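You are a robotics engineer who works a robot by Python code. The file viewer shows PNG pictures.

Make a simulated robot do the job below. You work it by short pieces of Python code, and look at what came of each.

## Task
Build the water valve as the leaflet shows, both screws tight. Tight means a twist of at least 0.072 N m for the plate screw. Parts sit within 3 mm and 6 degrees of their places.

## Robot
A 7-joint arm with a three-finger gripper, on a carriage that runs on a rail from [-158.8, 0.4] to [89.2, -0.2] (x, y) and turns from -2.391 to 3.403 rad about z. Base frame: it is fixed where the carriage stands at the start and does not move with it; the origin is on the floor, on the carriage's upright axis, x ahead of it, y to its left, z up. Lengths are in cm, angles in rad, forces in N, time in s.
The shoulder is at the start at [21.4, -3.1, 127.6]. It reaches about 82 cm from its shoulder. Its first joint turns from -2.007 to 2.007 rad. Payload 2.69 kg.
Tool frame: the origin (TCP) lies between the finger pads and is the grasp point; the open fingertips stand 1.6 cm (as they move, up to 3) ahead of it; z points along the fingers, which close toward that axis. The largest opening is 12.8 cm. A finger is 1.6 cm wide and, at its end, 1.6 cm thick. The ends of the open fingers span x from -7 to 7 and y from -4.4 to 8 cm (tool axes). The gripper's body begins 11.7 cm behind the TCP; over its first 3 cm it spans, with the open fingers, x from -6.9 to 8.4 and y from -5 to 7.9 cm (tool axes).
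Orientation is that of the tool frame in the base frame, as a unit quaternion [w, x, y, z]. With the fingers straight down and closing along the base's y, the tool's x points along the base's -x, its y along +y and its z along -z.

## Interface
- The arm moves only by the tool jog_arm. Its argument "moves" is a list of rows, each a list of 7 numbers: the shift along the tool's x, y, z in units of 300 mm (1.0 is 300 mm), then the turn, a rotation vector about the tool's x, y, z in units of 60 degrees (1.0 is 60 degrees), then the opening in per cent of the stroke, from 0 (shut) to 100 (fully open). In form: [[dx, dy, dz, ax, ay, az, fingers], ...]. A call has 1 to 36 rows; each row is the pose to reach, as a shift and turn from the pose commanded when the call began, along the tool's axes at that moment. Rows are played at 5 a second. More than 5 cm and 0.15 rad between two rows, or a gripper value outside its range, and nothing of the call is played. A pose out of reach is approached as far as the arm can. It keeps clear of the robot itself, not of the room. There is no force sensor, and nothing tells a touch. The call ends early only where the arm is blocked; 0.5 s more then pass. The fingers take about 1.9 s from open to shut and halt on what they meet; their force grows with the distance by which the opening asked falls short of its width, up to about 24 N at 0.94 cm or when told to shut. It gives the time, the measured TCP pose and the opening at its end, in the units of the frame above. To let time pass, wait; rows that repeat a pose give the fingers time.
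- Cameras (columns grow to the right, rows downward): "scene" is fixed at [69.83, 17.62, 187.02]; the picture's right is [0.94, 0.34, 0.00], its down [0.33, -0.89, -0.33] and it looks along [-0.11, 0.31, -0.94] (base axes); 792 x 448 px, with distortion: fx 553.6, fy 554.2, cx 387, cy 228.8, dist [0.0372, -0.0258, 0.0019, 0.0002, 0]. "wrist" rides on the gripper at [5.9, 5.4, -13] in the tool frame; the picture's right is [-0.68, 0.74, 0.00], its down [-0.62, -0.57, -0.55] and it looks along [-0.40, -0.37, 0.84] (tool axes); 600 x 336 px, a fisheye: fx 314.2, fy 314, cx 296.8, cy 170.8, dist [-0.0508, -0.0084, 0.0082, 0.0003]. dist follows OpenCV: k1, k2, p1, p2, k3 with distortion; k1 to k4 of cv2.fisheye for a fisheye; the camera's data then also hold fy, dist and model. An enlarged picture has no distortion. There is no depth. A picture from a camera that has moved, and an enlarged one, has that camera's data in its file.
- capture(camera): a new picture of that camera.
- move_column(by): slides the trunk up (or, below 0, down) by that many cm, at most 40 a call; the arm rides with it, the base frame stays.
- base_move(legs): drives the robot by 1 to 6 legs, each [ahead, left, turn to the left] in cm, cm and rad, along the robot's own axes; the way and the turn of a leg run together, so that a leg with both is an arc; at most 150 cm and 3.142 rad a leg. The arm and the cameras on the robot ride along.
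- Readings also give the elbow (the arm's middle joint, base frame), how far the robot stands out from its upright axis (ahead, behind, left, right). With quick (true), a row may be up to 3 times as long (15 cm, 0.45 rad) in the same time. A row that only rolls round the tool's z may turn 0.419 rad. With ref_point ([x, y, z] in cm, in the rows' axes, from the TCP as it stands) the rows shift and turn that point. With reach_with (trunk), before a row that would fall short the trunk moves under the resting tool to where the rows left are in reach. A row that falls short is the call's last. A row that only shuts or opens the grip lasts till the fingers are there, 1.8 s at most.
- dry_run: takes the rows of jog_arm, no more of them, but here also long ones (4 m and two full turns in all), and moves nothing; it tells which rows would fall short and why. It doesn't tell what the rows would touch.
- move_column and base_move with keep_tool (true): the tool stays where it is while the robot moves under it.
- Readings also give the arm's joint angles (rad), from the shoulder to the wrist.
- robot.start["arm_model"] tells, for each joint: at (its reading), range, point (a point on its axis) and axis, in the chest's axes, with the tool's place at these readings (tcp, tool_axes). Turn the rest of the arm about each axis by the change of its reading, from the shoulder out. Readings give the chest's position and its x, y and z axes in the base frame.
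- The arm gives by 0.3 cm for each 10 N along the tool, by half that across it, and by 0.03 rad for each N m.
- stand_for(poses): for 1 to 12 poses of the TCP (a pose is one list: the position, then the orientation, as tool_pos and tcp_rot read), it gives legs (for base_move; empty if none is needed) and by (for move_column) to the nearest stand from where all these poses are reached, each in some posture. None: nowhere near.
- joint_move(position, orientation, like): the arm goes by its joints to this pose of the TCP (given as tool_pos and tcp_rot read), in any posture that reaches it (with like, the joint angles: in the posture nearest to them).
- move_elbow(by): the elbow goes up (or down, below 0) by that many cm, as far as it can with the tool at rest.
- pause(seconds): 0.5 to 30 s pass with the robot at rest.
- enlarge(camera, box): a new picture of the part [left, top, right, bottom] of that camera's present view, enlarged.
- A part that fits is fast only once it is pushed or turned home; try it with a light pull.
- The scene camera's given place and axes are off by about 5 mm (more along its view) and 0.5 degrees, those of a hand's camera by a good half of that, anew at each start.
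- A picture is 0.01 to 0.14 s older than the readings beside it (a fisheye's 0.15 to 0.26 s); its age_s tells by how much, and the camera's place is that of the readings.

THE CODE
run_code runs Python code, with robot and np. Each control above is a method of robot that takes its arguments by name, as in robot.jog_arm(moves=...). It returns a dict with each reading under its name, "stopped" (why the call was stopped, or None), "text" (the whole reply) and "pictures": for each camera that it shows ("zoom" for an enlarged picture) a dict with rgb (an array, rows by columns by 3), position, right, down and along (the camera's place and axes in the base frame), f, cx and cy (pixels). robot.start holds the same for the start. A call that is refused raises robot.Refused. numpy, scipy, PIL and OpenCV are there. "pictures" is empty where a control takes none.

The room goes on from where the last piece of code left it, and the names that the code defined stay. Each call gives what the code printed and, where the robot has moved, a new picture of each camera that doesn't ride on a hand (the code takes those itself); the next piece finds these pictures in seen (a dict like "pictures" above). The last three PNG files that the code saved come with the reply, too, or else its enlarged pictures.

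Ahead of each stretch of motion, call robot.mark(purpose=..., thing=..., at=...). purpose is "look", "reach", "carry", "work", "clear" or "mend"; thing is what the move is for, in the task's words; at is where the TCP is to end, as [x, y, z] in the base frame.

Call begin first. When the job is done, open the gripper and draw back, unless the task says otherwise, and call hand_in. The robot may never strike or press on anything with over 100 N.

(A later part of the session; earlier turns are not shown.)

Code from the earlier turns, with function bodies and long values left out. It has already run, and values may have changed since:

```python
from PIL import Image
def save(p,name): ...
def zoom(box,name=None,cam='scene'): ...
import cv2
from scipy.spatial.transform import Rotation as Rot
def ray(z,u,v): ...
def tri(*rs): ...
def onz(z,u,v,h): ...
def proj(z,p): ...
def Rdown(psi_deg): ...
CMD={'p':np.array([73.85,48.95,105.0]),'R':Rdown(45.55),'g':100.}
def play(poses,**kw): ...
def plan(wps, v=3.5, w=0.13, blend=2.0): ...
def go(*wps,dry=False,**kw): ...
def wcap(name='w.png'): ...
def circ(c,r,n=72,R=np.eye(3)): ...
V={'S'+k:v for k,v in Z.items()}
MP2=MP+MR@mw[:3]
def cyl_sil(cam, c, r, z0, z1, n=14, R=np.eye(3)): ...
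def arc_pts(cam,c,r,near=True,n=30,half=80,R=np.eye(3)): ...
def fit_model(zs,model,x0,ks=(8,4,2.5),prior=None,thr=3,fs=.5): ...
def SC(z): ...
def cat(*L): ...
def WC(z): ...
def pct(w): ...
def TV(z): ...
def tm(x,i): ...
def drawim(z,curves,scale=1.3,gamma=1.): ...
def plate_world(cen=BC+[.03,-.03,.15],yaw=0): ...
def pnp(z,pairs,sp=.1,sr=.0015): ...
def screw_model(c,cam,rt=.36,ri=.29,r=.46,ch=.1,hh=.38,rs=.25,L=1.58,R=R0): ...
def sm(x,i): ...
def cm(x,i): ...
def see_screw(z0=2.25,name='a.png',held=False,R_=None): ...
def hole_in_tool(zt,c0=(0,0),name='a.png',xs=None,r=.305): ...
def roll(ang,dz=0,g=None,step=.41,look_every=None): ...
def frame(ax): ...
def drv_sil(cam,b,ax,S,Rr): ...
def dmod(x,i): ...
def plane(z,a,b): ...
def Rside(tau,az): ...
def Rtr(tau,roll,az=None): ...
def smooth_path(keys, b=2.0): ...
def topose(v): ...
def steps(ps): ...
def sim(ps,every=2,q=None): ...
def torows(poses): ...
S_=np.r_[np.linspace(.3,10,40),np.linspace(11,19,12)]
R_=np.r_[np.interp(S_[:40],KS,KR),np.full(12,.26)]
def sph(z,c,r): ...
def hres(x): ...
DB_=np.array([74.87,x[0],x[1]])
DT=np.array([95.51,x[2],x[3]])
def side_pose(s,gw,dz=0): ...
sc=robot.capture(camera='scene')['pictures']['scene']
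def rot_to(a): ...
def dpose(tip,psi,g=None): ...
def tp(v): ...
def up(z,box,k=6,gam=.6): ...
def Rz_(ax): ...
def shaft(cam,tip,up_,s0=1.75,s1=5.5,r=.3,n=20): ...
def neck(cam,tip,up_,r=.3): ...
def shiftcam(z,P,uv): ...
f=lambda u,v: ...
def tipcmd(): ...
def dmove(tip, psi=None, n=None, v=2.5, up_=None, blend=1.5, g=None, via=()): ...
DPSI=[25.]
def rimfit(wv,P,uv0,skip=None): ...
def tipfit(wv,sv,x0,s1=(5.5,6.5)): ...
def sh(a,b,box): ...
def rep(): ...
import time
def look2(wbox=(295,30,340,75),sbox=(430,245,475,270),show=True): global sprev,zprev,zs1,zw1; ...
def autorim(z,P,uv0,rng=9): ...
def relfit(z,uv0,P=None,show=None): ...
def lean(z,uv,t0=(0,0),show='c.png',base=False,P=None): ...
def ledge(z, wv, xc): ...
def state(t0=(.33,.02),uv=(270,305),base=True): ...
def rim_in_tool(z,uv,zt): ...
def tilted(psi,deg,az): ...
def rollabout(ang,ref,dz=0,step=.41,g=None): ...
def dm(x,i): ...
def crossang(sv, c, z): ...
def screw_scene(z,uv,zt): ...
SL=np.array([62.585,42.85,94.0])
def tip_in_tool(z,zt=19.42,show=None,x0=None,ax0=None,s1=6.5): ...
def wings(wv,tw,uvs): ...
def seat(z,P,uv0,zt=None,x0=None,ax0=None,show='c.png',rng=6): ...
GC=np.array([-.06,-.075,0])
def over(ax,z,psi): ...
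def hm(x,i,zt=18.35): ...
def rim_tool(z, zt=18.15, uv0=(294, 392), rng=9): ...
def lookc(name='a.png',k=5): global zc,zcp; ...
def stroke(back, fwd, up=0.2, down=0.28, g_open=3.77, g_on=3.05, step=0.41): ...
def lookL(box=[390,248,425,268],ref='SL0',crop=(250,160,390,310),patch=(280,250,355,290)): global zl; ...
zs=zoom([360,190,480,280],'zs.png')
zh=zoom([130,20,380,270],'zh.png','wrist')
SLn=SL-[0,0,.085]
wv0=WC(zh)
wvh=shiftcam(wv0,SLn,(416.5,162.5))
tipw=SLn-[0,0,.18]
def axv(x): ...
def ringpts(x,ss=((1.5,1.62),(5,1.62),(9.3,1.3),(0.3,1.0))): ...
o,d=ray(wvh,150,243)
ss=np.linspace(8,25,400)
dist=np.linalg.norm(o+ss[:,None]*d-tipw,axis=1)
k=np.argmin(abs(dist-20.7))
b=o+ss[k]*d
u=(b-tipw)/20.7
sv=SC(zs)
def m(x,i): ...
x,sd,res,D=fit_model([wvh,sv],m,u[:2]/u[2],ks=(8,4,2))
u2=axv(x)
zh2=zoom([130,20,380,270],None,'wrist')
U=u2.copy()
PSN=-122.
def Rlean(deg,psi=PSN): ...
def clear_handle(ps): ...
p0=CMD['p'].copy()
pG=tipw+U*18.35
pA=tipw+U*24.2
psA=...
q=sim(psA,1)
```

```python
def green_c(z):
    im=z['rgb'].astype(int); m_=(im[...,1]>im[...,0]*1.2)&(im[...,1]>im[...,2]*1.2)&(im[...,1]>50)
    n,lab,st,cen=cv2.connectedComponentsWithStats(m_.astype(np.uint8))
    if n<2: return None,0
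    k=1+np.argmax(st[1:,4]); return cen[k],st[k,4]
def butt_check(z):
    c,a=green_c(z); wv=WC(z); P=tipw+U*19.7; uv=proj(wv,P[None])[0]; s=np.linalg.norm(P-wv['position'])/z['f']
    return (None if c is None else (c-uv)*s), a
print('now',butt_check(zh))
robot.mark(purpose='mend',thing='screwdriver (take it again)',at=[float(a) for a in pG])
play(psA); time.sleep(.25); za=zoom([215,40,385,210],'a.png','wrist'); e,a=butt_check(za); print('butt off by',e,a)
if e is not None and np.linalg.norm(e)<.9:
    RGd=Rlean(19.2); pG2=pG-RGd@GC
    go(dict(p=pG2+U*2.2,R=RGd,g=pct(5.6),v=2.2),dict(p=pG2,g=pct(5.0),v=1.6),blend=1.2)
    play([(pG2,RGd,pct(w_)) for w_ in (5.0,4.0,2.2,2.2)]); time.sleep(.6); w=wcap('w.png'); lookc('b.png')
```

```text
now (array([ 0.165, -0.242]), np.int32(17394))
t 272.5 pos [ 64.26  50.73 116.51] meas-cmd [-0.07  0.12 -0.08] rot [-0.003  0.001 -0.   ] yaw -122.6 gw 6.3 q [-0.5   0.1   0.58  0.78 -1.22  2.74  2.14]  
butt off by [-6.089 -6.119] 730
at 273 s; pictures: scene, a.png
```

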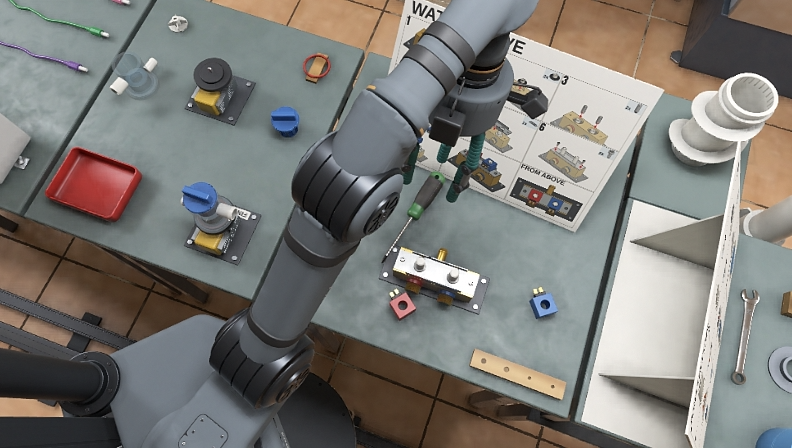

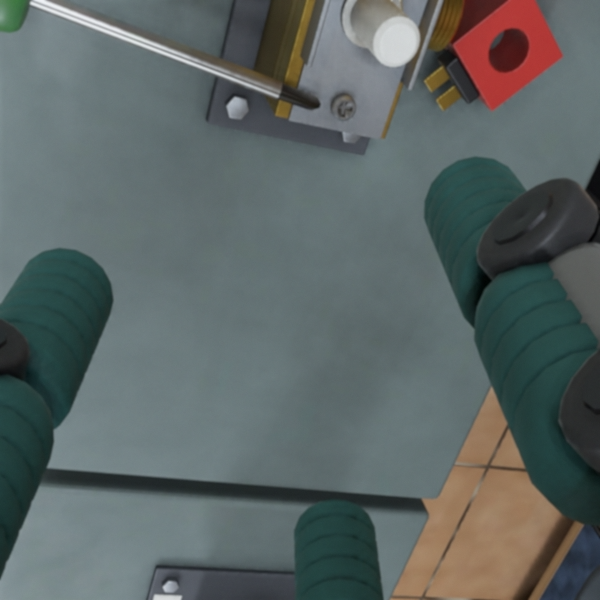

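```python
time.sleep(1.); zs=zoom([350,160,500,280],'zs.png'); w=wcap('w.png'); zv=zoom([375,235,495,305],'zv.png')
```

```text
at 273 s; pictures: zs.png, w.png, zv.png
```

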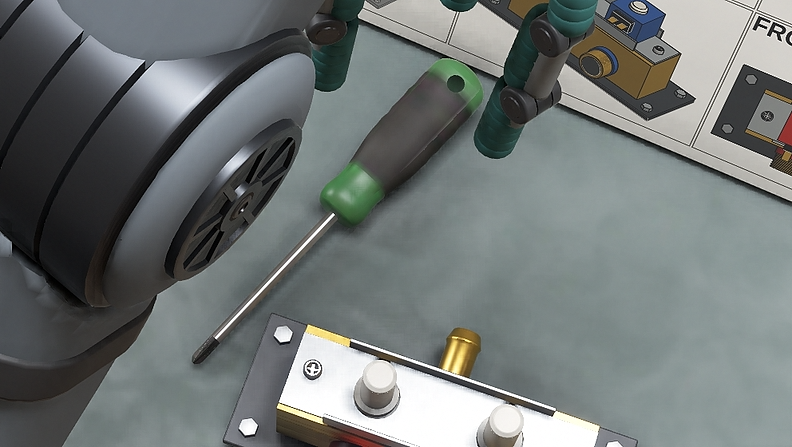

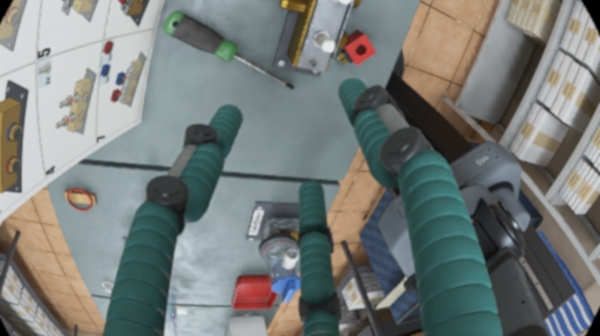

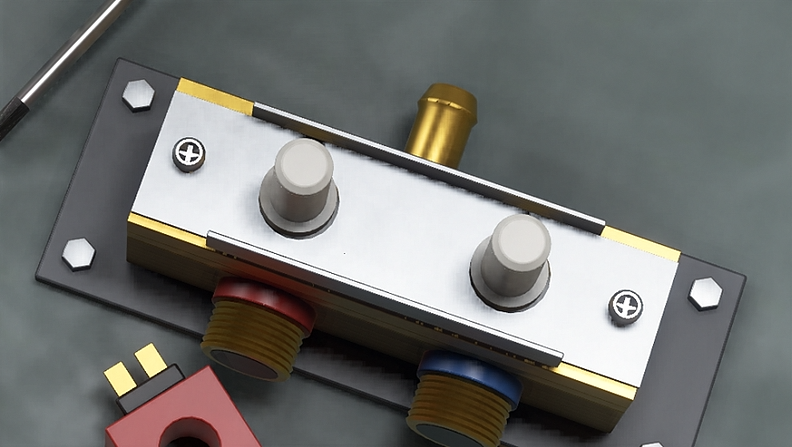

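```python
now=robot.capture(camera='scene')['pictures']['scene']
print('leaflet',sh(sc,now,(560,70,640,170)),sh(sc,now,(505,180,585,225)),'red',sh(sc,now,(385,285,420,322)),'blue',sh(sc,now,(525,284,562,322)))
zd=zoom([372,165,462,270],None); sv=SC(zd); save(zd,'b.png')
tipn=onz(SC(zs),193,361,DT[2]); bt=onz(SC(zs),468,63,DB_[2]); print(tipn,bt,np.linalg.norm(tipn-bt))
a0=np.arctan2(*(tipn-bt)[[1,0]])
def dmx(x):
    ax=np.array([np.cos(x[1]),np.sin(x[1]),(DT[2]-DB_[2])/20.66]); ax/=np.linalg.norm(ax); t=tipn+x[0]*np.array([-np.sin(a0),np.cos(a0),0]); return t-ax*20.7,ax
def dm(x,i):
    b,ax=dmx(x); return drv_sil(sv['position'],b,ax,S_,np.where(S_>10.5,.3,R_*.97))
x,sd,res,D=fit_model([sv],dm,[0,a0],ks=(12,6,3)); DBf,DAf=dmx(x); print(x,np.degrees(x[1]),res,DBf)
Image.fromarray(drawim(sv,[dm(x,0)[0]],2,.7)).save('b.png')
```

```text
leaflet [ 0.33 -0.48  0.94] [-0.02 -0.55  0.88] red [-0.01  0.    0.99] blue [-0.01  0.    1.  ]
[56.573 42.6   88.642] [64.311 61.906 89.839] 20.8325009605586
[ 0.349 -1.948] -111.58602627909818 0.7874859156775311 [64.5   61.686 89.839]
at 273 s; pictures: b.png
```

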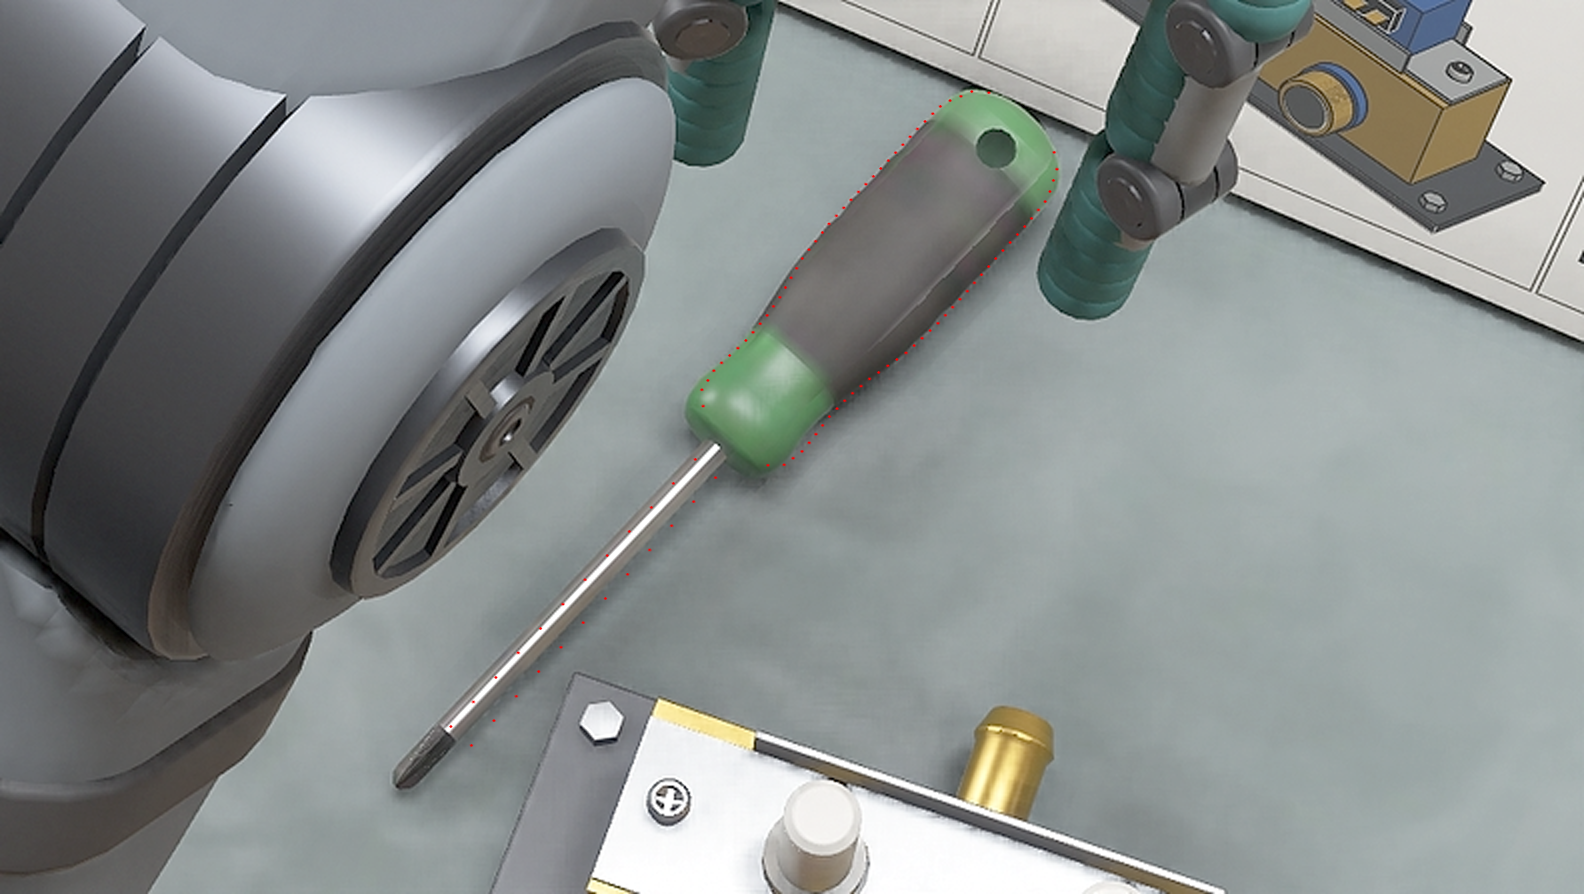

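```python
zwd=zoom([150,0,310,100],None,'wrist'); wv=WC(zwd)
def dm(x,i):
    t=x[:3]; ax=np.array([np.cos(x[3])*np.cos(x[4]),np.sin(x[3])*np.cos(x[4]),-np.sin(x[4])]); b=t-ax*20.7
    cam=[sv,wv][i]['position']; F=frame(ax)
    return cat(drv_sil(cam,b,ax,S_,np.where(S_>10.5,.3,R_*.97)),cyl_sil(cam,b,.3,11,19,n=20,R=F),arc_pts(cam,b+ax*19.14,.3,half=50,n=8,R=F))
best=None
for z_,pit in ((88.64,.058),(89.2,.03),(89.78,0)):
    t=onz(sv,394/2,787/2,z_); x,sd,res,D=fit_model([sv,wv],dm,np.r_[t,np.radians(-112.3),pit],ks=(10,5,3),prior=[.3,.3,1,.1,.1]); print(x.round(3),round(res,2))
    if best is None or res<best[1]: best=(x,res)
x=best[0]; DAf=np.array([np.cos(x[3])*np.cos(x[4]),np.sin(x[3])*np.cos(x[4]),-np.sin(x[4])]); DBf=x[:3]-DAf*20.7; print(DBf,DAf,np.degrees(x[3:]))
Image.fromarray(drawim(sv,[dm(x,0)[0]],1.5,.7)).save('a.png'); Image.fromarray(drawim(wv,[dm(x,1)[0]],2,.7)).save('b.png')
```

```text
[57.165 42.672 88.88  -1.938  0.042] 0.65
[57.333 42.536 89.752 -1.928  0.003] 0.76
[57.16  42.315 89.405 -1.933  0.021] 0.77
[64.582 61.978 89.748] [-0.358 -0.933 -0.042] [-111.013    2.404]
at 273 s; pictures: a.png, b.png
```

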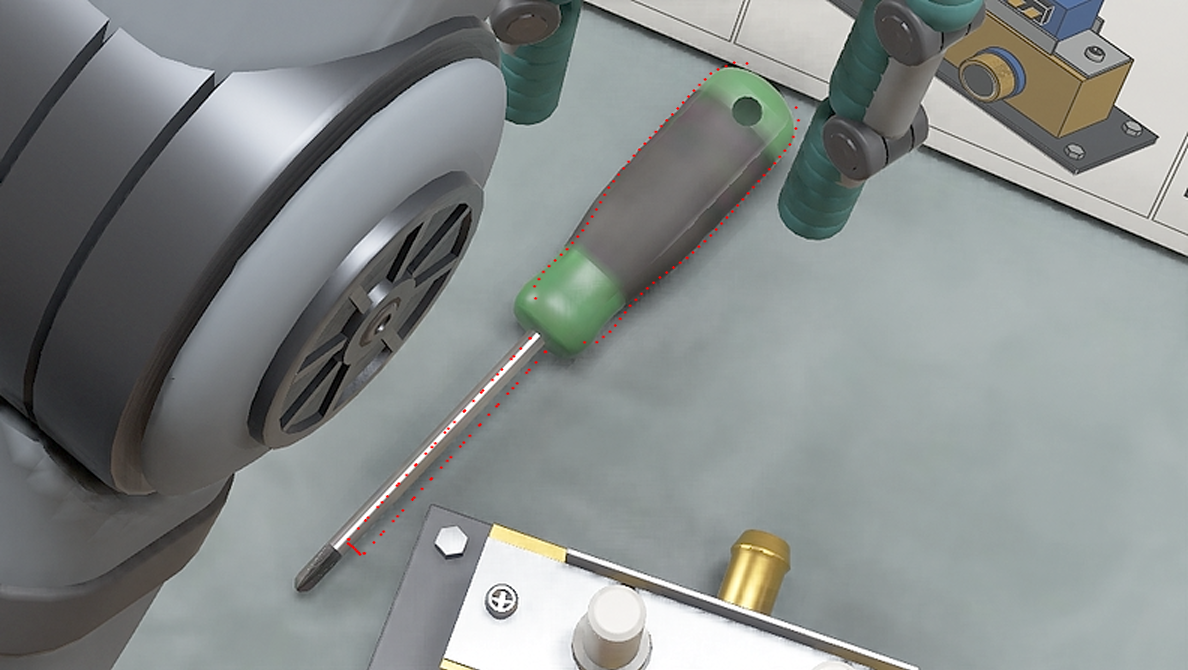

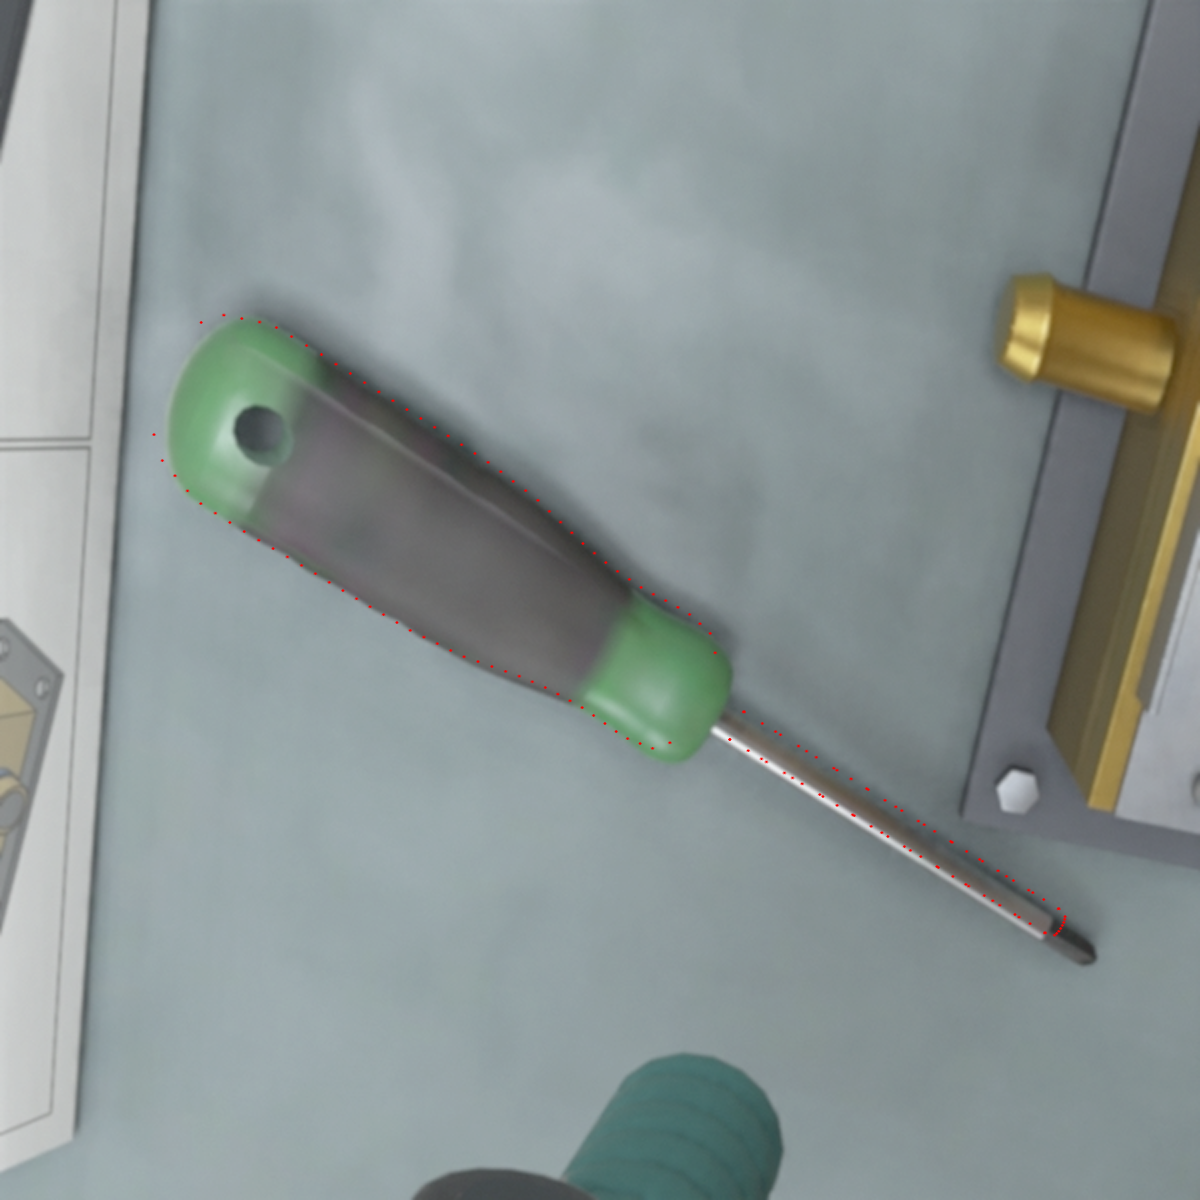

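```python
t_,e1=tri(ray(sv,197,393.5),ray(wv,547,479.5)); c_,e2=tri(ray(sv,358,223),ray(wv,358,359.5)); h_,e3=tri(ray(sv,497.5,74),ray(wv,131.5,217.5)); bo,e4=tri(ray(sv,301,360.5),ray(wv,508.5,394.5))
print(t_,e1,c_,e2,h_,e3,'bolt',bo,e4)
DAf=(t_-c_)/np.linalg.norm(t_-c_); print(DAf,np.degrees(np.arctan2(DAf[1],DAf[0])),np.linalg.norm(t_-c_),t_-DAf*20.7)
```

```text
[56.539 42.672 87.814] [0.069, 0.069] [60.541 52.097 88.979] [0.034, 0.034] [64.105 60.271 90.56 ] [0.008, 0.008] bolt [60.233 45.544 88.24 ] [0.007, 0.007]
[-0.388 -0.915 -0.113] -113.00456127373256 10.305267162468912 [64.577 61.604 90.154]
at 273 s; pictures: none, as the robot has not moved
```

```python
tipn=onz(sv,197,393.5,88.6); cn=onz(sv,358,223,89.25); print(tipn,cn)
DAf=(tipn-cn)/np.linalg.norm(tipn-cn); azf=np.degrees(np.arctan2(DAf[1],DAf[0])); DBf=tipn-DAf*20.7; print(azf,DBf)
PST=azf+180; e1=np.array([np.cos(np.radians(90+PST)),np.sin(np.radians(90+PST)),0])
hc=DBf+DAf*4.4; pT=np.r_[(hc-e1*.8)[:2],91.27]; pT0=pT-e1*.25
def lerp_down(keys,b=1.6):
    return [(v[:3].copy(),Rot.from_rotvec(v[5:8]).as_matrix()@Rdown(v[3]),float(v[4])) for v in smooth_path(keys,b)]
tl=Rot.from_matrix(CMD['R']@Rdown(-122).T).as_rotvec(); z3=np.zeros(3)
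keys=[(0,np.r_[CMD['p'],-122,CMD['g'],tl]),(10,np.r_[64,53.5,108,-44,pct(7),tl*.2]),(12,np.r_[pT0+[0,-.3,8],PST-14,pct(7.4),z3]),(2.5,np.r_[pT0+[0,0,4.5],PST,pct(7.4),z3])]
ps=lerp_down(keys); print(len(ps),steps(ps),pT); sim(ps,5)
if steps(ps)[1]<.15:
    robot.mark(purpose='mend',thing='screwdriver (pick it up where it fell)',at=[float(a) for a in pT]); play(ps); time.sleep(.6); w=wcap('w.png'); zq=zoom([180,30,420,230],'a.png','wrist')
```

```text
[56.577 42.503 88.6  ] [60.534 52.018 89.25 ]
-112.58212748011265 [64.51  61.578 89.903]
27 (np.float64(1.3208288896393598), 0.13702207473869008) [63.563 57.216 91.27 ]
0 [ 64.3  50.7 116.3] [-0.56  0.17  0.55  0.86 -1.09  2.58  2.21] 0.0 elbow [ 57.  36. 136.] wrist [ 66.  57. 144.] cam [ 73.  56. 128.]
5 [ 64.2  52.1 112.3] [-0.61  0.23  0.46  1.17 -0.7   2.03  1.94] 0.0 elbow [ 56.  34. 138.] wrist [ 65.  56. 140.] cam [ 69.  60. 124.]
10 [ 64.   53.5 108.2] [-0.59  0.2   0.41  1.43 -0.5   1.63  1.49] 0.0 elbow [ 56.  33. 139.] wrist [ 64.  55. 136.] cam [ 64.  62. 121.]
15 [ 63.9  54.8 104.6] [-0.52  0.09  0.44  1.52 -0.42  1.44  0.92] 0.0 elbow [ 56.  34. 138.] wrist [ 64.  56. 133.] cam [ 59.  61. 118.]
20 [ 63.8  56.1 101.1] [-0.45 -0.02  0.5   1.57 -0.35  1.27  0.34] 0.0 elbow [ 57.  35. 137.] wrist [ 64.  56. 129.] cam [ 56.  57. 114.]
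25 [63.8 57.1 96.2] [-0.39 -0.12  0.6   1.62 -0.29  1.08 -0.14] 0.0 elbow [ 58.  37. 136.] wrist [ 64.  57. 124.] cam [ 57.  54. 109.]
26 [63.8 57.1 95.8] [-0.38 -0.12  0.61  1.63 -0.29  1.06 -0.16] 0.0 elbow [ 58.  37. 135.] wrist [ 64.  57. 124.] cam [ 57.  54. 109.]
t 278.8 pos [63.79 57.18 95.68] meas-cmd [-0.    0.06 -0.09] rot [-0.002 -0.001  0.005] yaw 67.7 gw 7.24 q [-0.35 -0.17  0.6   1.61 -0.29  1.09 -0.16]
at 279 s; pictures: scene, w.png, a.png
```

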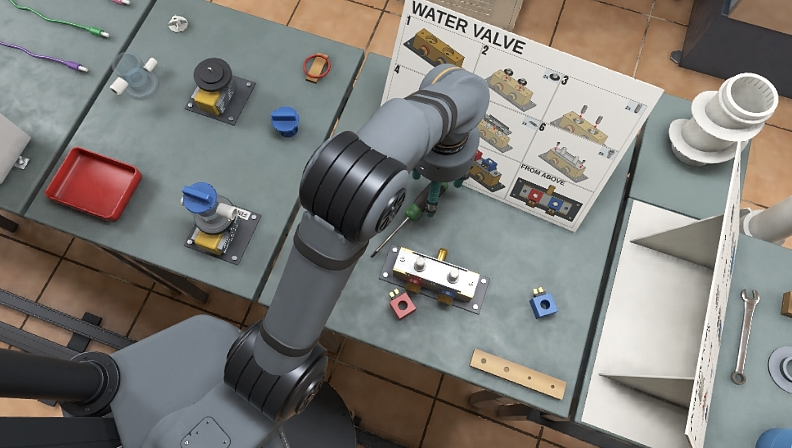

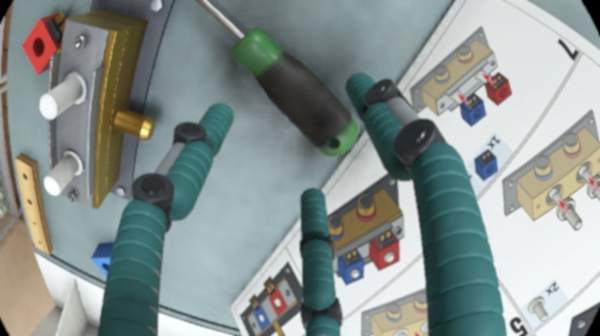

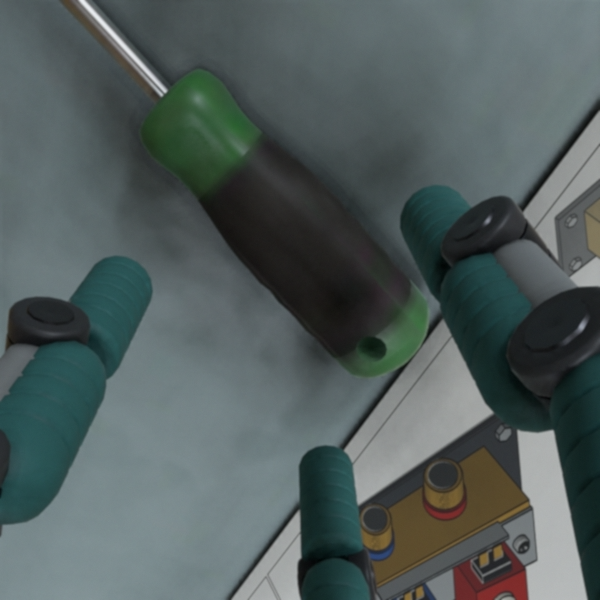

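```python
tv=TV(zq); zt=95.73
def hm2(x,i):
    ax=np.array([np.cos(x[1]),np.sin(x[1]),.058]); ax/=np.linalg.norm(ax); b=np.array([x[2],x[0],zt-89.86]); F=frame(ax)
    return cat(drv_sil(MP2,b,ax,S_[:40],R_[:40]*.97))
x,sd,res,D=fit_model([tv],hm2,[1.05,0,-4.4],ks=(10,5,3),prior=[1,.1,.3]); print(x,res,'shaft root',onz(tv,165,95,zt-89.25))
fs=[circ([4.42*np.cos(a),4.42*np.sin(a),zt-89.3],.8,24) for a in np.radians([90,210,330])]
Image.fromarray(drawim(tv,[hm2(x,0)[0]]+fs,1.6,.6)).save('a.png')
```

```text
[ 0.935  0.002 -3.761] 0.638450348640168 shaft root [5.999 0.909 6.48 ]
at 279 s; pictures: a.png
```

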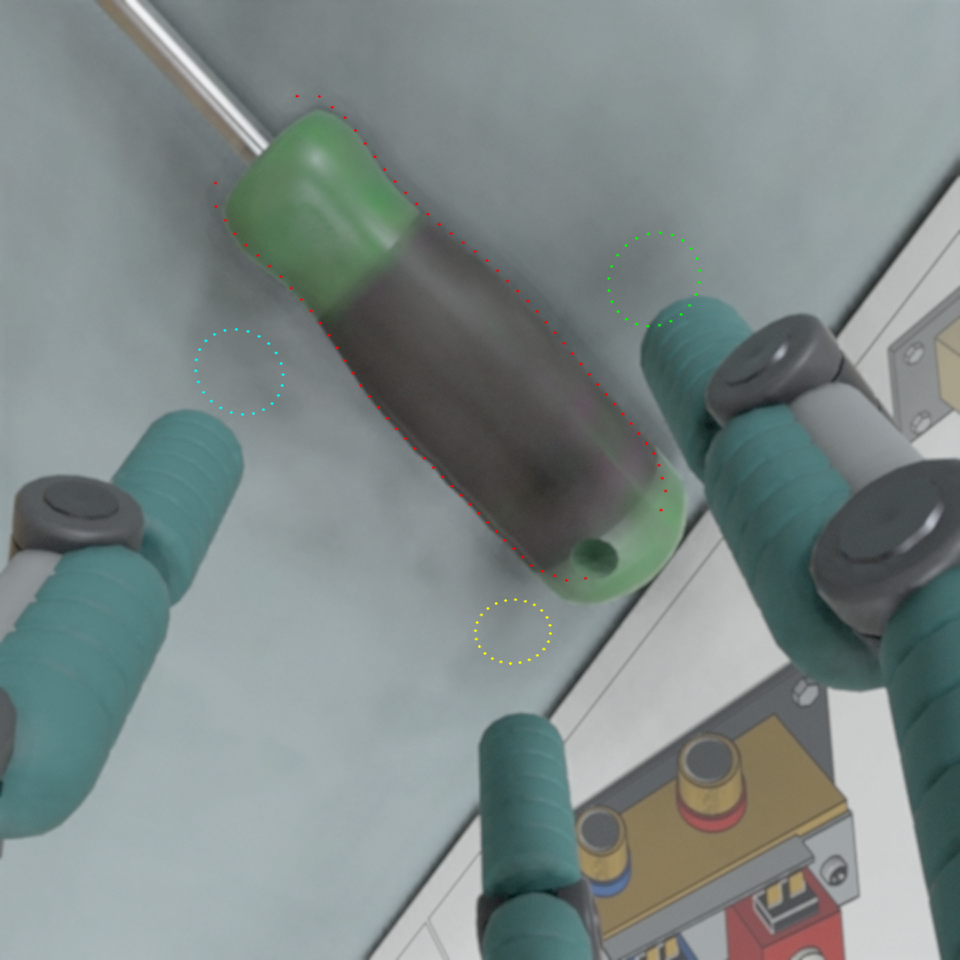

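```python
pT=np.r_[CMD['p'][:2],91.3]+e1*.13
go(dict(p=np.r_[CMD['p'][:2],91.35],v=1.6),blend=1.5)
play([(pT,CMD['R'].copy(),pct(w_)) for w_ in (5.6,4.6,3.6,3.6)]); time.sleep(.6); w=wcap('w.png')
```

```text
t 280.1 pos [63.75 57.1  91.23] meas-cmd [-0.04 -0.02 -0.12] rot [-0.001  0.002  0.003] yaw 67.6 gw 7.24 q [-0.35 -0.17  0.68  1.67 -0.24  0.92 -0.11]  
t 281.8 pos [63.6  57.25 91.27] meas-cmd [-0.07  0.08 -0.03] rot [ 0.001  0.003 -0.   ] yaw 67.4 gw 4.61 q [-0.35 -0.17  0.68  1.66 -0.24  0.92 -0.11]
at 282 s; pictures: scene, w.png
```

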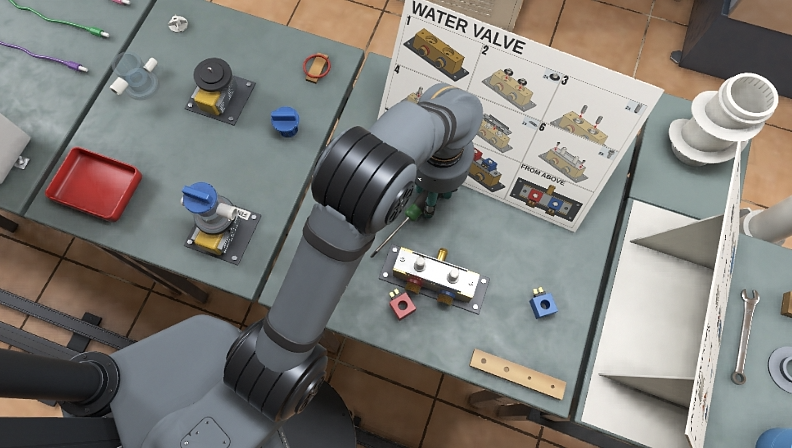

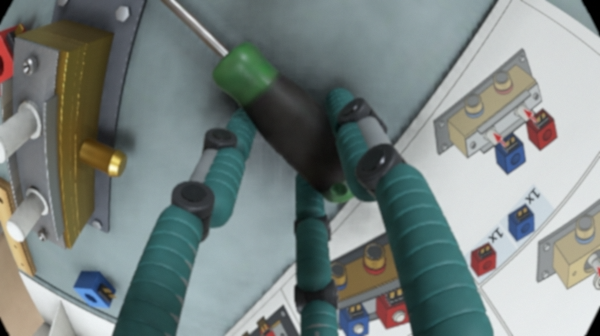

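```python
zq=zoom([150,0,400,250],None,'wrist'); tv=TV(zq); save(zq,'a.png')
g=CMD['g']; p0=CMD['p'].copy(); pD=np.array([74.9+4.35,55.85+.75,91.3])
keys=[(0,np.r_[p0,PST,g,z3]),(1.5,np.r_[p0+[0,-.05,1.2],PST,g,z3]),(3.5,np.r_[p0+[.6,-.6,9.5],PST+6,g,z3]),(13,np.r_[pD+[-1.5,-.3,10],174,g,z3]),(3.5,np.r_[pD+[0,0,1.5],180.5,g,z3]),(2.5,np.r_[pD+[0,0,.05],180.5,g,z3])]
ps=lerp_down(keys); print(len(ps),steps(ps)); print([tuple((p+R@[16.3,.8,2.7]).round(0).tolist()) for p,R,_ in ps[::2]]); sim(ps,6)
if steps(ps)[1]<.15:
    robot.mark(purpose='mend',thing='screwdriver (lay it back in its place)',at=[float(a) for a in pD]); play(ps); time.sleep(.6); w=wcap('w.png'); zs=zoom([470,190,620,275],'zs.png')
```

```text
26 (np.float64(2.42962292387689), 0.132960135815471)
[(57.0, 42.0, 89.0), (57.0, 42.0, 91.0), (58.0, 41.0, 96.0), (62.0, 41.0, 98.0), (69.0, 40.0, 98.0), (75.0, 41.0, 98.0), (81.0, 43.0, 98.0), (86.0, 46.0, 98.0), (90.0, 50.0, 99.0), (94.0, 53.0, 98.0), (95.0, 55.0, 94.0), (96.0, 56.0, 90.0), (96.0, 56.0, 89.0)]
0 [63.7 57.2 91.5] [-0.35 -0.17  0.69  1.67 -0.24  0.91 -0.1 ] 0.0 elbow [ 59.  39. 134.] wrist [ 64.  57. 120.] cam [ 57.  54. 105.]
6 [ 65.4  56.5 100.8] [-0.3  -0.2   0.53  1.53 -0.35  1.27 -0.49] 0.0 elbow [ 59.  35. 137.] wrist [ 65.  57. 129.] cam [ 59.  51. 114.]
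12 [ 71.5  56.4 101.1] [-0.15 -0.26  0.62  1.37 -0.39  1.37 -1.41] 0.0 elbow [ 63.  35. 135.] wrist [ 72.  56. 129.] cam [ 71.  49. 114.]
18 [ 77.6  56.3 100.9] [-0.04 -0.28  0.73  1.16 -0.43  1.49 -2.33] 0.0 elbow [ 67.  35. 133.] wrist [ 78.  56. 129.] cam [ 83.  50. 114.]
24 [79.2 56.6 91.5] [ 0.01 -0.31  0.9   1.24 -0.32  1.19 -2.38] 0.0 elbow [ 69.  37. 129.] wrist [ 79.  57. 120.] cam [ 85.  51. 105.]
25 [79.2 56.6 91.3] [ 0.01 -0.31  0.9   1.24 -0.32  1.18 -2.37] 0.0 elbow [ 69.  37. 129.] wrist [ 79.  57. 119.] cam [ 85.  51. 104.]
t 287.4 pos [79.24 56.74 91.42] meas-cmd [-0.01  0.14  0.07] rot [ 0.002 -0.006 -0.003] yaw -179.7 gw 4.61 q [ 0.02 -0.32  0.89  1.23 -0.33  1.2  -2.37]
at 287 s; pictures: scene, a.png, w.png, zs.png
```

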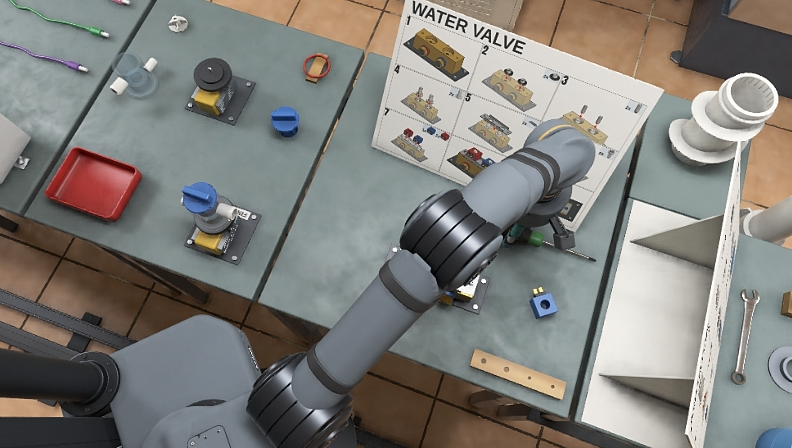

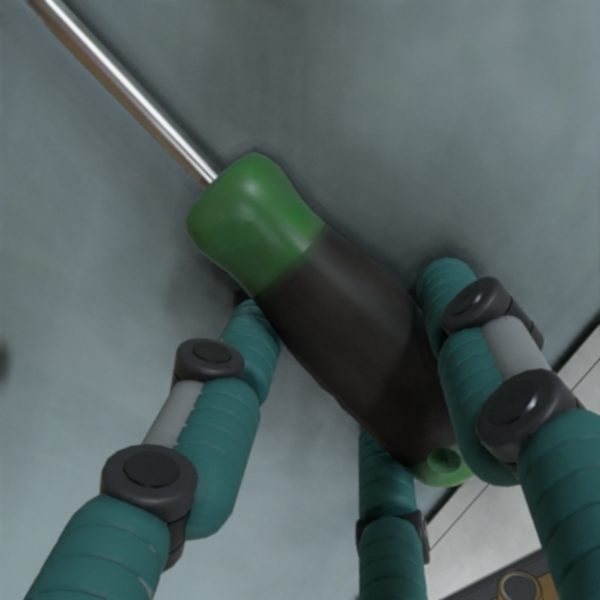

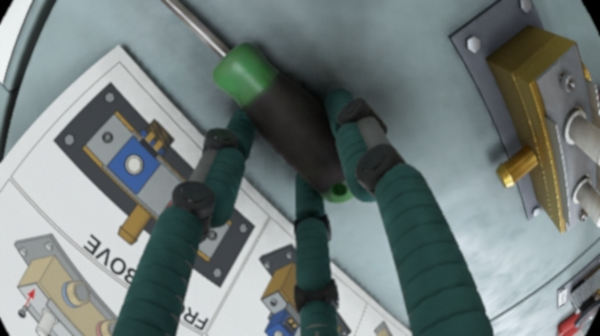

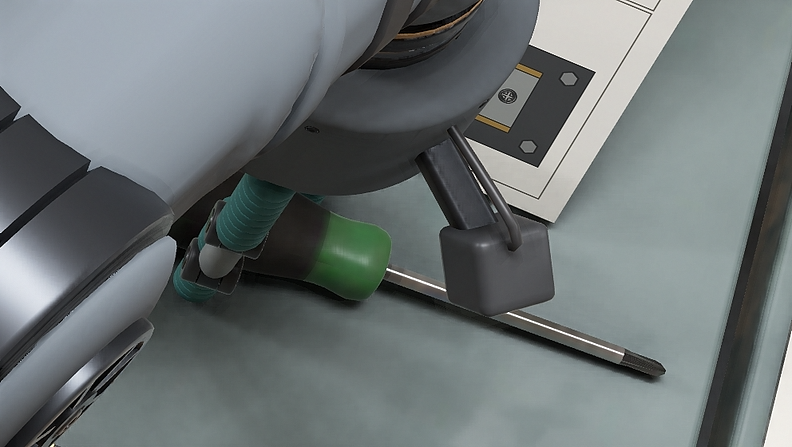

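```python
p0=CMD['p'].copy(); pP3=np.array([76.0,55.88,91.11])
keys=[(0,np.r_[p0,90,89.5,CMD['g'],0]),(1,np.r_[p0-[0,0,.08],90,89.5,CMD['g'],0]),(2,np.r_[p0+[0,.15,-.08],90,89.5,pct(6.2),0]),(1,np.r_[p0+[0,.15,0],90,89.5,pct(6.2),0]),(2.5,np.r_[p0+[-.2,.1,5.5],86,86,pct(6.2),0]),(7,np.r_[77,56,98.5,48,42,pct(5.2),0]),(5.5,np.r_[76,55.9,96,16,3,pct(4.9),0]),(1.5,np.r_[pP3+[-.2,0,3.2],13.8,0,pct(4.9),0])]
ps=[topose(v) for v in smooth_path(keys,1.5)]; print(len(ps),steps(ps)); sim(ps,4)
if steps(ps)[1]<.15:
    robot.mark(purpose='reach',thing='screwdriver',at=[float(a) for a in pP3]); play(ps); time.sleep(.6)
    zd=zoom([478,205,608,279],'a.png'); w=wcap('w.png')
```

```text
22 (np.float64(2.02257490779774), 0.16004679344409237)
0 [79.2 56.6 91.3] [ 0.02 -0.33  0.9   1.23 -0.32  1.18 -2.37] 0.0 elbow [ 70.  37. 129.] wrist [ 79.  57. 119.] cam [ 85.  51. 104.]
4 [79.2 56.7 92.1] [ 0.01 -0.33  0.89  1.23 -0.34  1.2  -2.37] 0.0 elbow [ 69.  37. 129.] wrist [ 79.  57. 120.] cam [ 85.  52. 105.]
8 [78.5 56.5 97.3] [-0.01 -0.43  0.71  1.4  -0.58  1.15 -2.33] 0.0 elbow [ 65.  36. 133.] wrist [ 72.  57. 124.] cam [ 82.  53. 112.]
12 [77.4 56.1 98.2] [-0.07 -0.6   0.66  1.65 -1.09  1.1  -2.15] 0.0 elbow [ 59.  37. 134.] wrist [ 61.  56. 121.] cam [ 76.  56. 113.]
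16 [76.5 56.  97.3] [-0.17 -0.69  0.84  1.75 -1.57  1.35 -2.16] 0.0 elbow [ 54.  41. 130.] wrist [ 53.  56. 112.] cam [ 69.  59. 110.]
20 [75.8 55.9 94.7] [-0.29 -0.64  1.14  1.69 -1.85  1.65 -2.38] 0.0 elbow [ 50.  45. 123.] wrist [ 49.  56. 102.] cam [ 65.  62. 103.]
21 [75.8 55.9 94.3] [-0.3  -0.63  1.15  1.68 -1.85  1.66 -2.38] 0.0 elbow [ 50.  46. 122.] wrist [ 49.  56. 101.] cam [ 64.  62. 103.]
at 287 s; pictures: none, as the robot has not moved
```

```python
keys[5]=(8,keys[5][1]); keys[6]=(6.5,keys[6][1])
ps=[topose(v) for v in smooth_path(keys,1.5)]; print(len(ps),steps(ps))
if steps(ps)[1]<.15:
    robot.mark(purpose='reach',thing='screwdriver',at=[float(a) for a in pP3]); play(ps); time.sleep(.6)
    zd=zoom([478,205,608,279],'a.png'); w=wcap('w.png')
```

```text
24 (np.float64(2.0196998158481625), 0.1354340984617887)
t 293.0 pos [75.64 55.87 94.22] meas-cmd [-0.16 -0.01 -0.09] rot [-0.002 -0.002  0.002] yaw -89.9 gw 4.96 q [-0.33 -0.58  1.14  1.7  -1.86  1.66 -2.38]
at 293 s; pictures: scene, a.png, w.png
```

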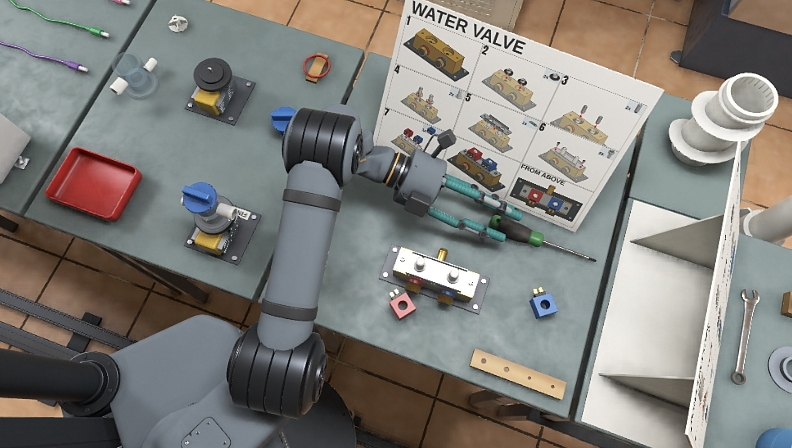

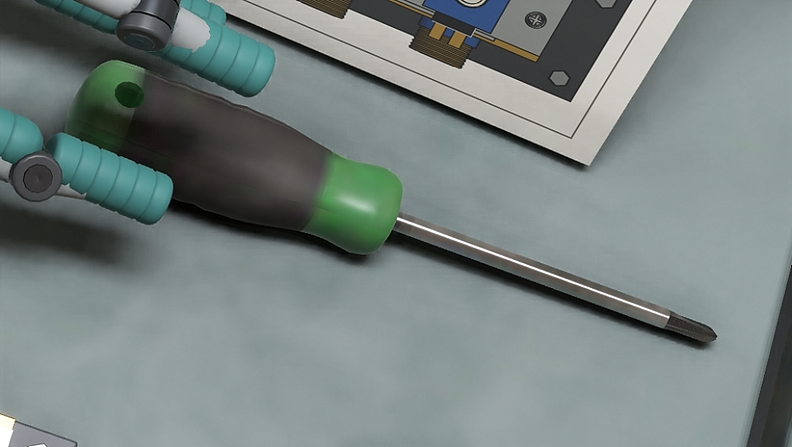

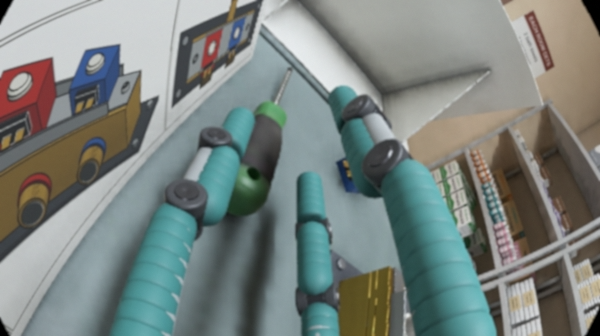

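```python
sv=SC(zd); tipn=onz(sv,716.5,337,DT[2]); cn=onz(sv,398,221,89.25); ax=(tipn-cn)/np.linalg.norm(tipn-cn); az3=np.degrees(np.arctan2(ax[1],ax[0])); b3=tipn-ax*20.7; print(tipn,az3,b3)
V['SL1']=zoom([390,248,425,268],None); print('left',screw_scene(V['SL1'],(319,234),93.915),sh(V['SL0'],V['SL1'],(280,250,355,290)))
pP3=np.r_[b3[:2]+ax[:2]*1.12+[0,.02],91.11]; RP3=Rside(13.8,az3); print(pP3)
go(dict(p=pP3+[0,0,.9],R=RP3,v=1.5),dict(p=pP3+[0,0,.2],g=pct(4.6),n=2),blend=1.2)
play([(pP3+[0,0,.05],RP3,pct(4.0)),(pP3,RP3,pct(3.3)),(pP3,RP3,pct(2.8))]); time.sleep(.6)
w=wcap('w.png')
```

```text
[95.442 56.097 88.642] -0.03680483762305281 [74.779 56.11  89.888]
left (array([62.584, 42.85 ]), 0.10557868484859015, (np.float64(8.352586394869908), np.float64(45.21705089301738))) [0.28 2.01 0.93]
[75.897 56.13  91.11 ]
t 294.2 pos [75.82 56.09 91.32] meas-cmd [-0.08 -0.04  0.01] rot [-0.001 -0.007  0.004] yaw -89.8 gw 4.56 q [-0.34 -0.57  1.23  1.63 -1.88  1.65 -2.35]  
t 304.4 pos [75.89 56.16 91.1 ] meas-cmd [-0.01  0.03 -0.01] rot [-0.002 -0.006  0.003] yaw -89.9 gw 3.81 q [-0.34 -0.57  1.24  1.63 -1.88  1.65 -2.34]
at 305 s; pictures: scene, w.png
```

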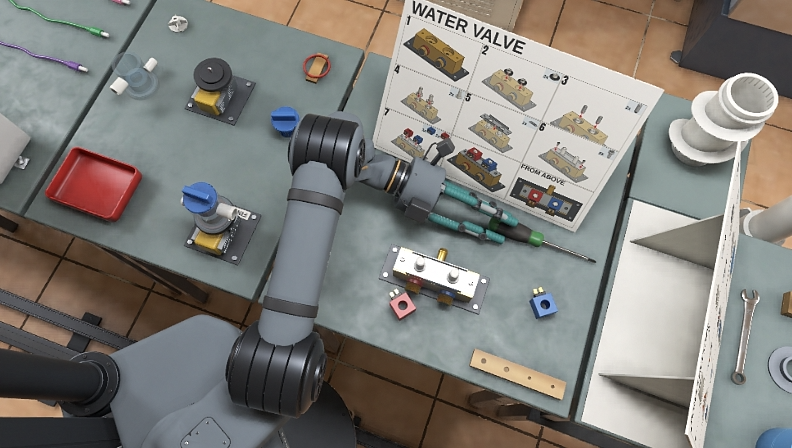

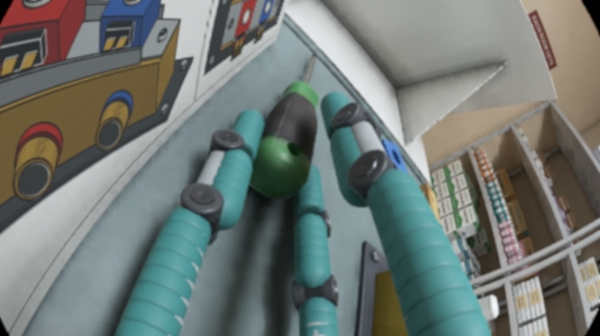

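```python
zw1=zoom([295,30,340,75],None,'wrist')
tt,ta,pts=tip_in_tool(zw1,x0=np.array([-.15,2.3]),ax0=np.array([0,.185,.98]))
Image.fromarray(drawim(TV(zw1),[pts,tt[None]],6,.6)[1400:2400,1200:2200]).save('a.png')
```

```text
tip in tool [-0.359  2.262 19.42 ] [-0.007  0.216  0.976] (47, 0.2532057739271453)
at 307 s; pictures: a.png
```

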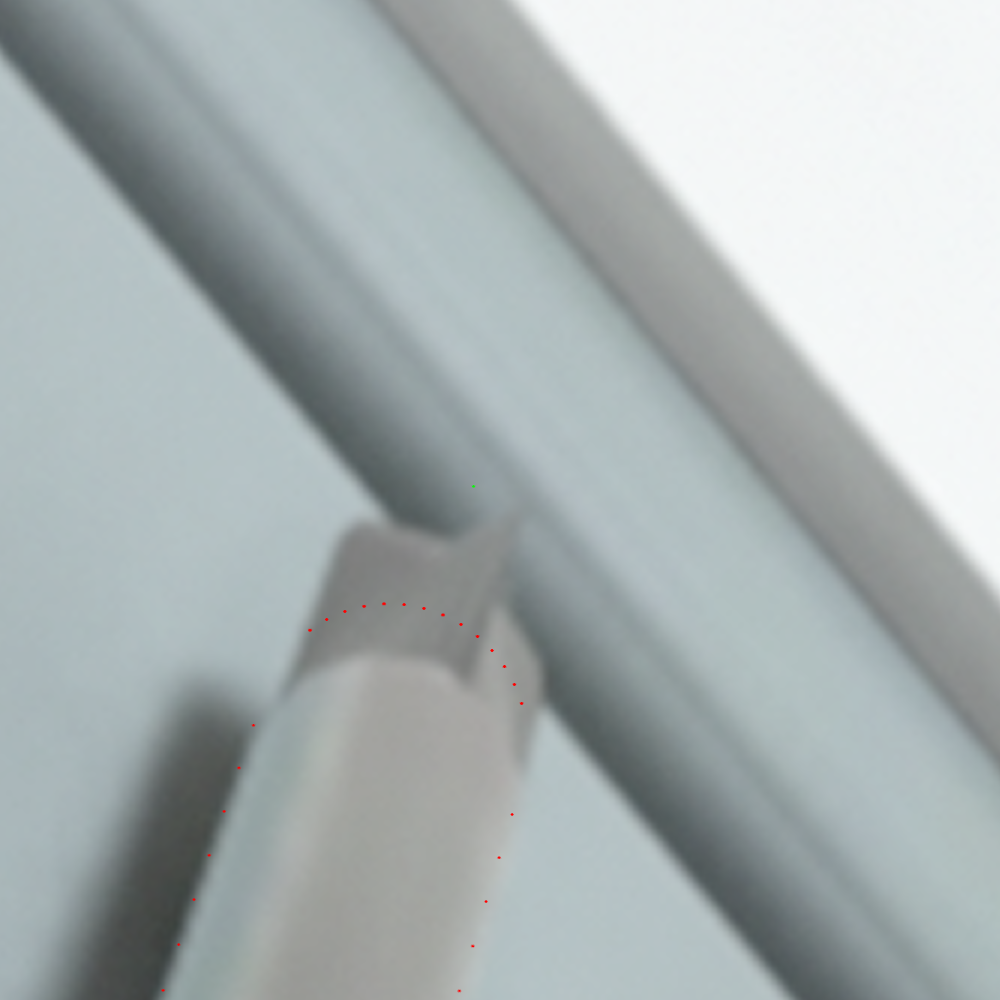

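```python
TT=np.array([-.4,2.15,19.42]); TA=np.array([-.02,.175,.984]); TA/=np.linalg.norm(TA); Rd=rot_to(TA)
D0=CMD['R']@Rd; tau0=np.degrees(np.arcsin(-D0[2,2])); az0=np.degrees(np.arctan2(D0[1,2],D0[0,2])); r0=Rot.from_matrix(Rside(tau0,az0).T@D0).as_rotvec(degrees=True)[2]
SL=np.array([62.585,42.85,93.915]); PSI=178.4; g=CMD['g']
pE=dpose(SL+[0,0,5.6],PSI)[0]; pF=dpose(SL+[0,0,1.4],PSI)[0]
keys=[(0,np.r_[CMD['p'],tau0,r0,g,az0]),(2,np.r_[CMD['p']+[0,0,1.5],tau0,r0,g,az0]),(3,np.r_[75,54.8,100.5,4,5,g,az0]),(5.5,np.r_[71,51,110,28,34,g,0]),(7,np.r_[65.5,45.5,118.5,66,72,g,0]),(4.3,np.r_[pE,90,270-PSI,g,0]),(2.5,np.r_[pF,90,270-PSI,g,0])]
ps=[tp(v) for v in smooth_path(keys,2.0)]; print(len(ps),steps(ps)); print([tuple((p+R@TT).round(1).tolist()) for p,R,_ in ps[::2]])
if steps(ps)[1]<.15:
    robot.mark(purpose='carry',thing='screwdriver',at=[float(a) for a in pF]); play(ps); DPSI[0]=PSI
    look2(sbox=(385,240,445,274),show=False); save(zw1,'a.png')
```

```text
27 (np.float64(2.60424553600527), 0.13049467994313668)
[(95.3, 55.7, 88.8), (95.2, 55.6, 90.4), (94.7, 55.0, 94.9), (93.6, 54.1, 98.1), (91.4, 53.1, 98.7), (88.8, 52.1, 99.5), (85.6, 50.9, 99.6), (81.8, 49.5, 99.4), (77.6, 48.1, 99.7), (73.1, 46.7, 100.2), (68.4, 45.0, 99.7), (63.8, 43.3, 99.3), (62.6, 42.9, 96.9), (62.6, 42.9, 95.3)]
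t 312.8 pos [ 62.49  41.65 114.62] meas-cmd [-0.07  0.08 -0.2 ] rot [ 0.    -0.006  0.001] yaw 178.4 gw 3.81 q [ 0.01 -0.62 -0.19  1.89 -0.43  1.49 -2.14]
at 314 s; pictures: scene, a.png
```

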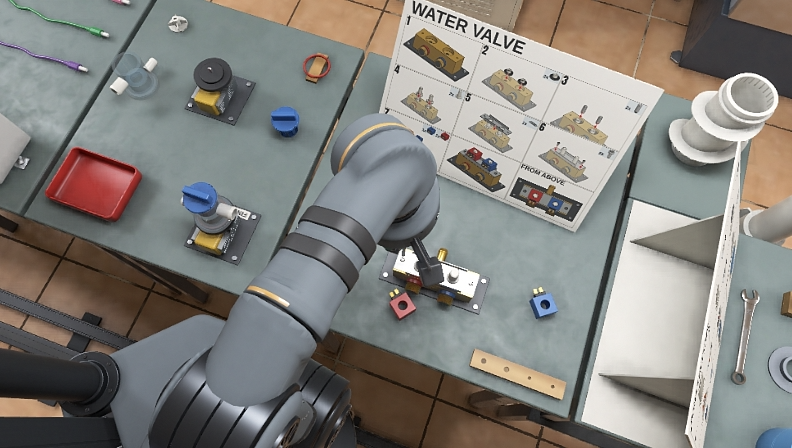

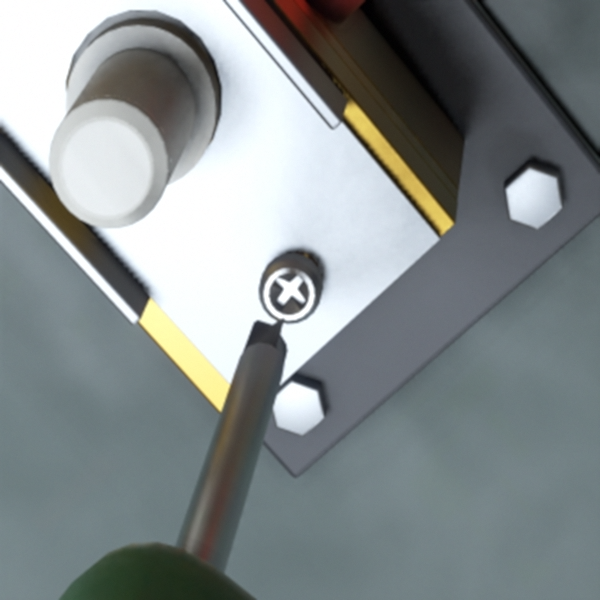

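```python
tt,ta,wv,tw=seat(zw1,SL,(290,295),x0=np.array([-.42,2.08]),ax0=TA,rng=3)
wings(wv,tw,[(255,321),(283,319.5)]); print(crossang(wv,SL,SL[2]-.21))
```

```text
tip in tool [-0.447  2.078 19.42 ] [-0.032  0.172  0.985] (60, 0.1676085427706822)
rim uv [288.6 294. ] tip-screw (arm depth) [0.005 0.146 1.201] | on the axis [0.068 0.04  1.569] 0.16
wing az [  6.5 -81.8] [0.28 0.27] by chord 6.2
(np.float64(8.239157724970779), np.float64(44.55198137583647))
at 314 s; pictures: c.png
```

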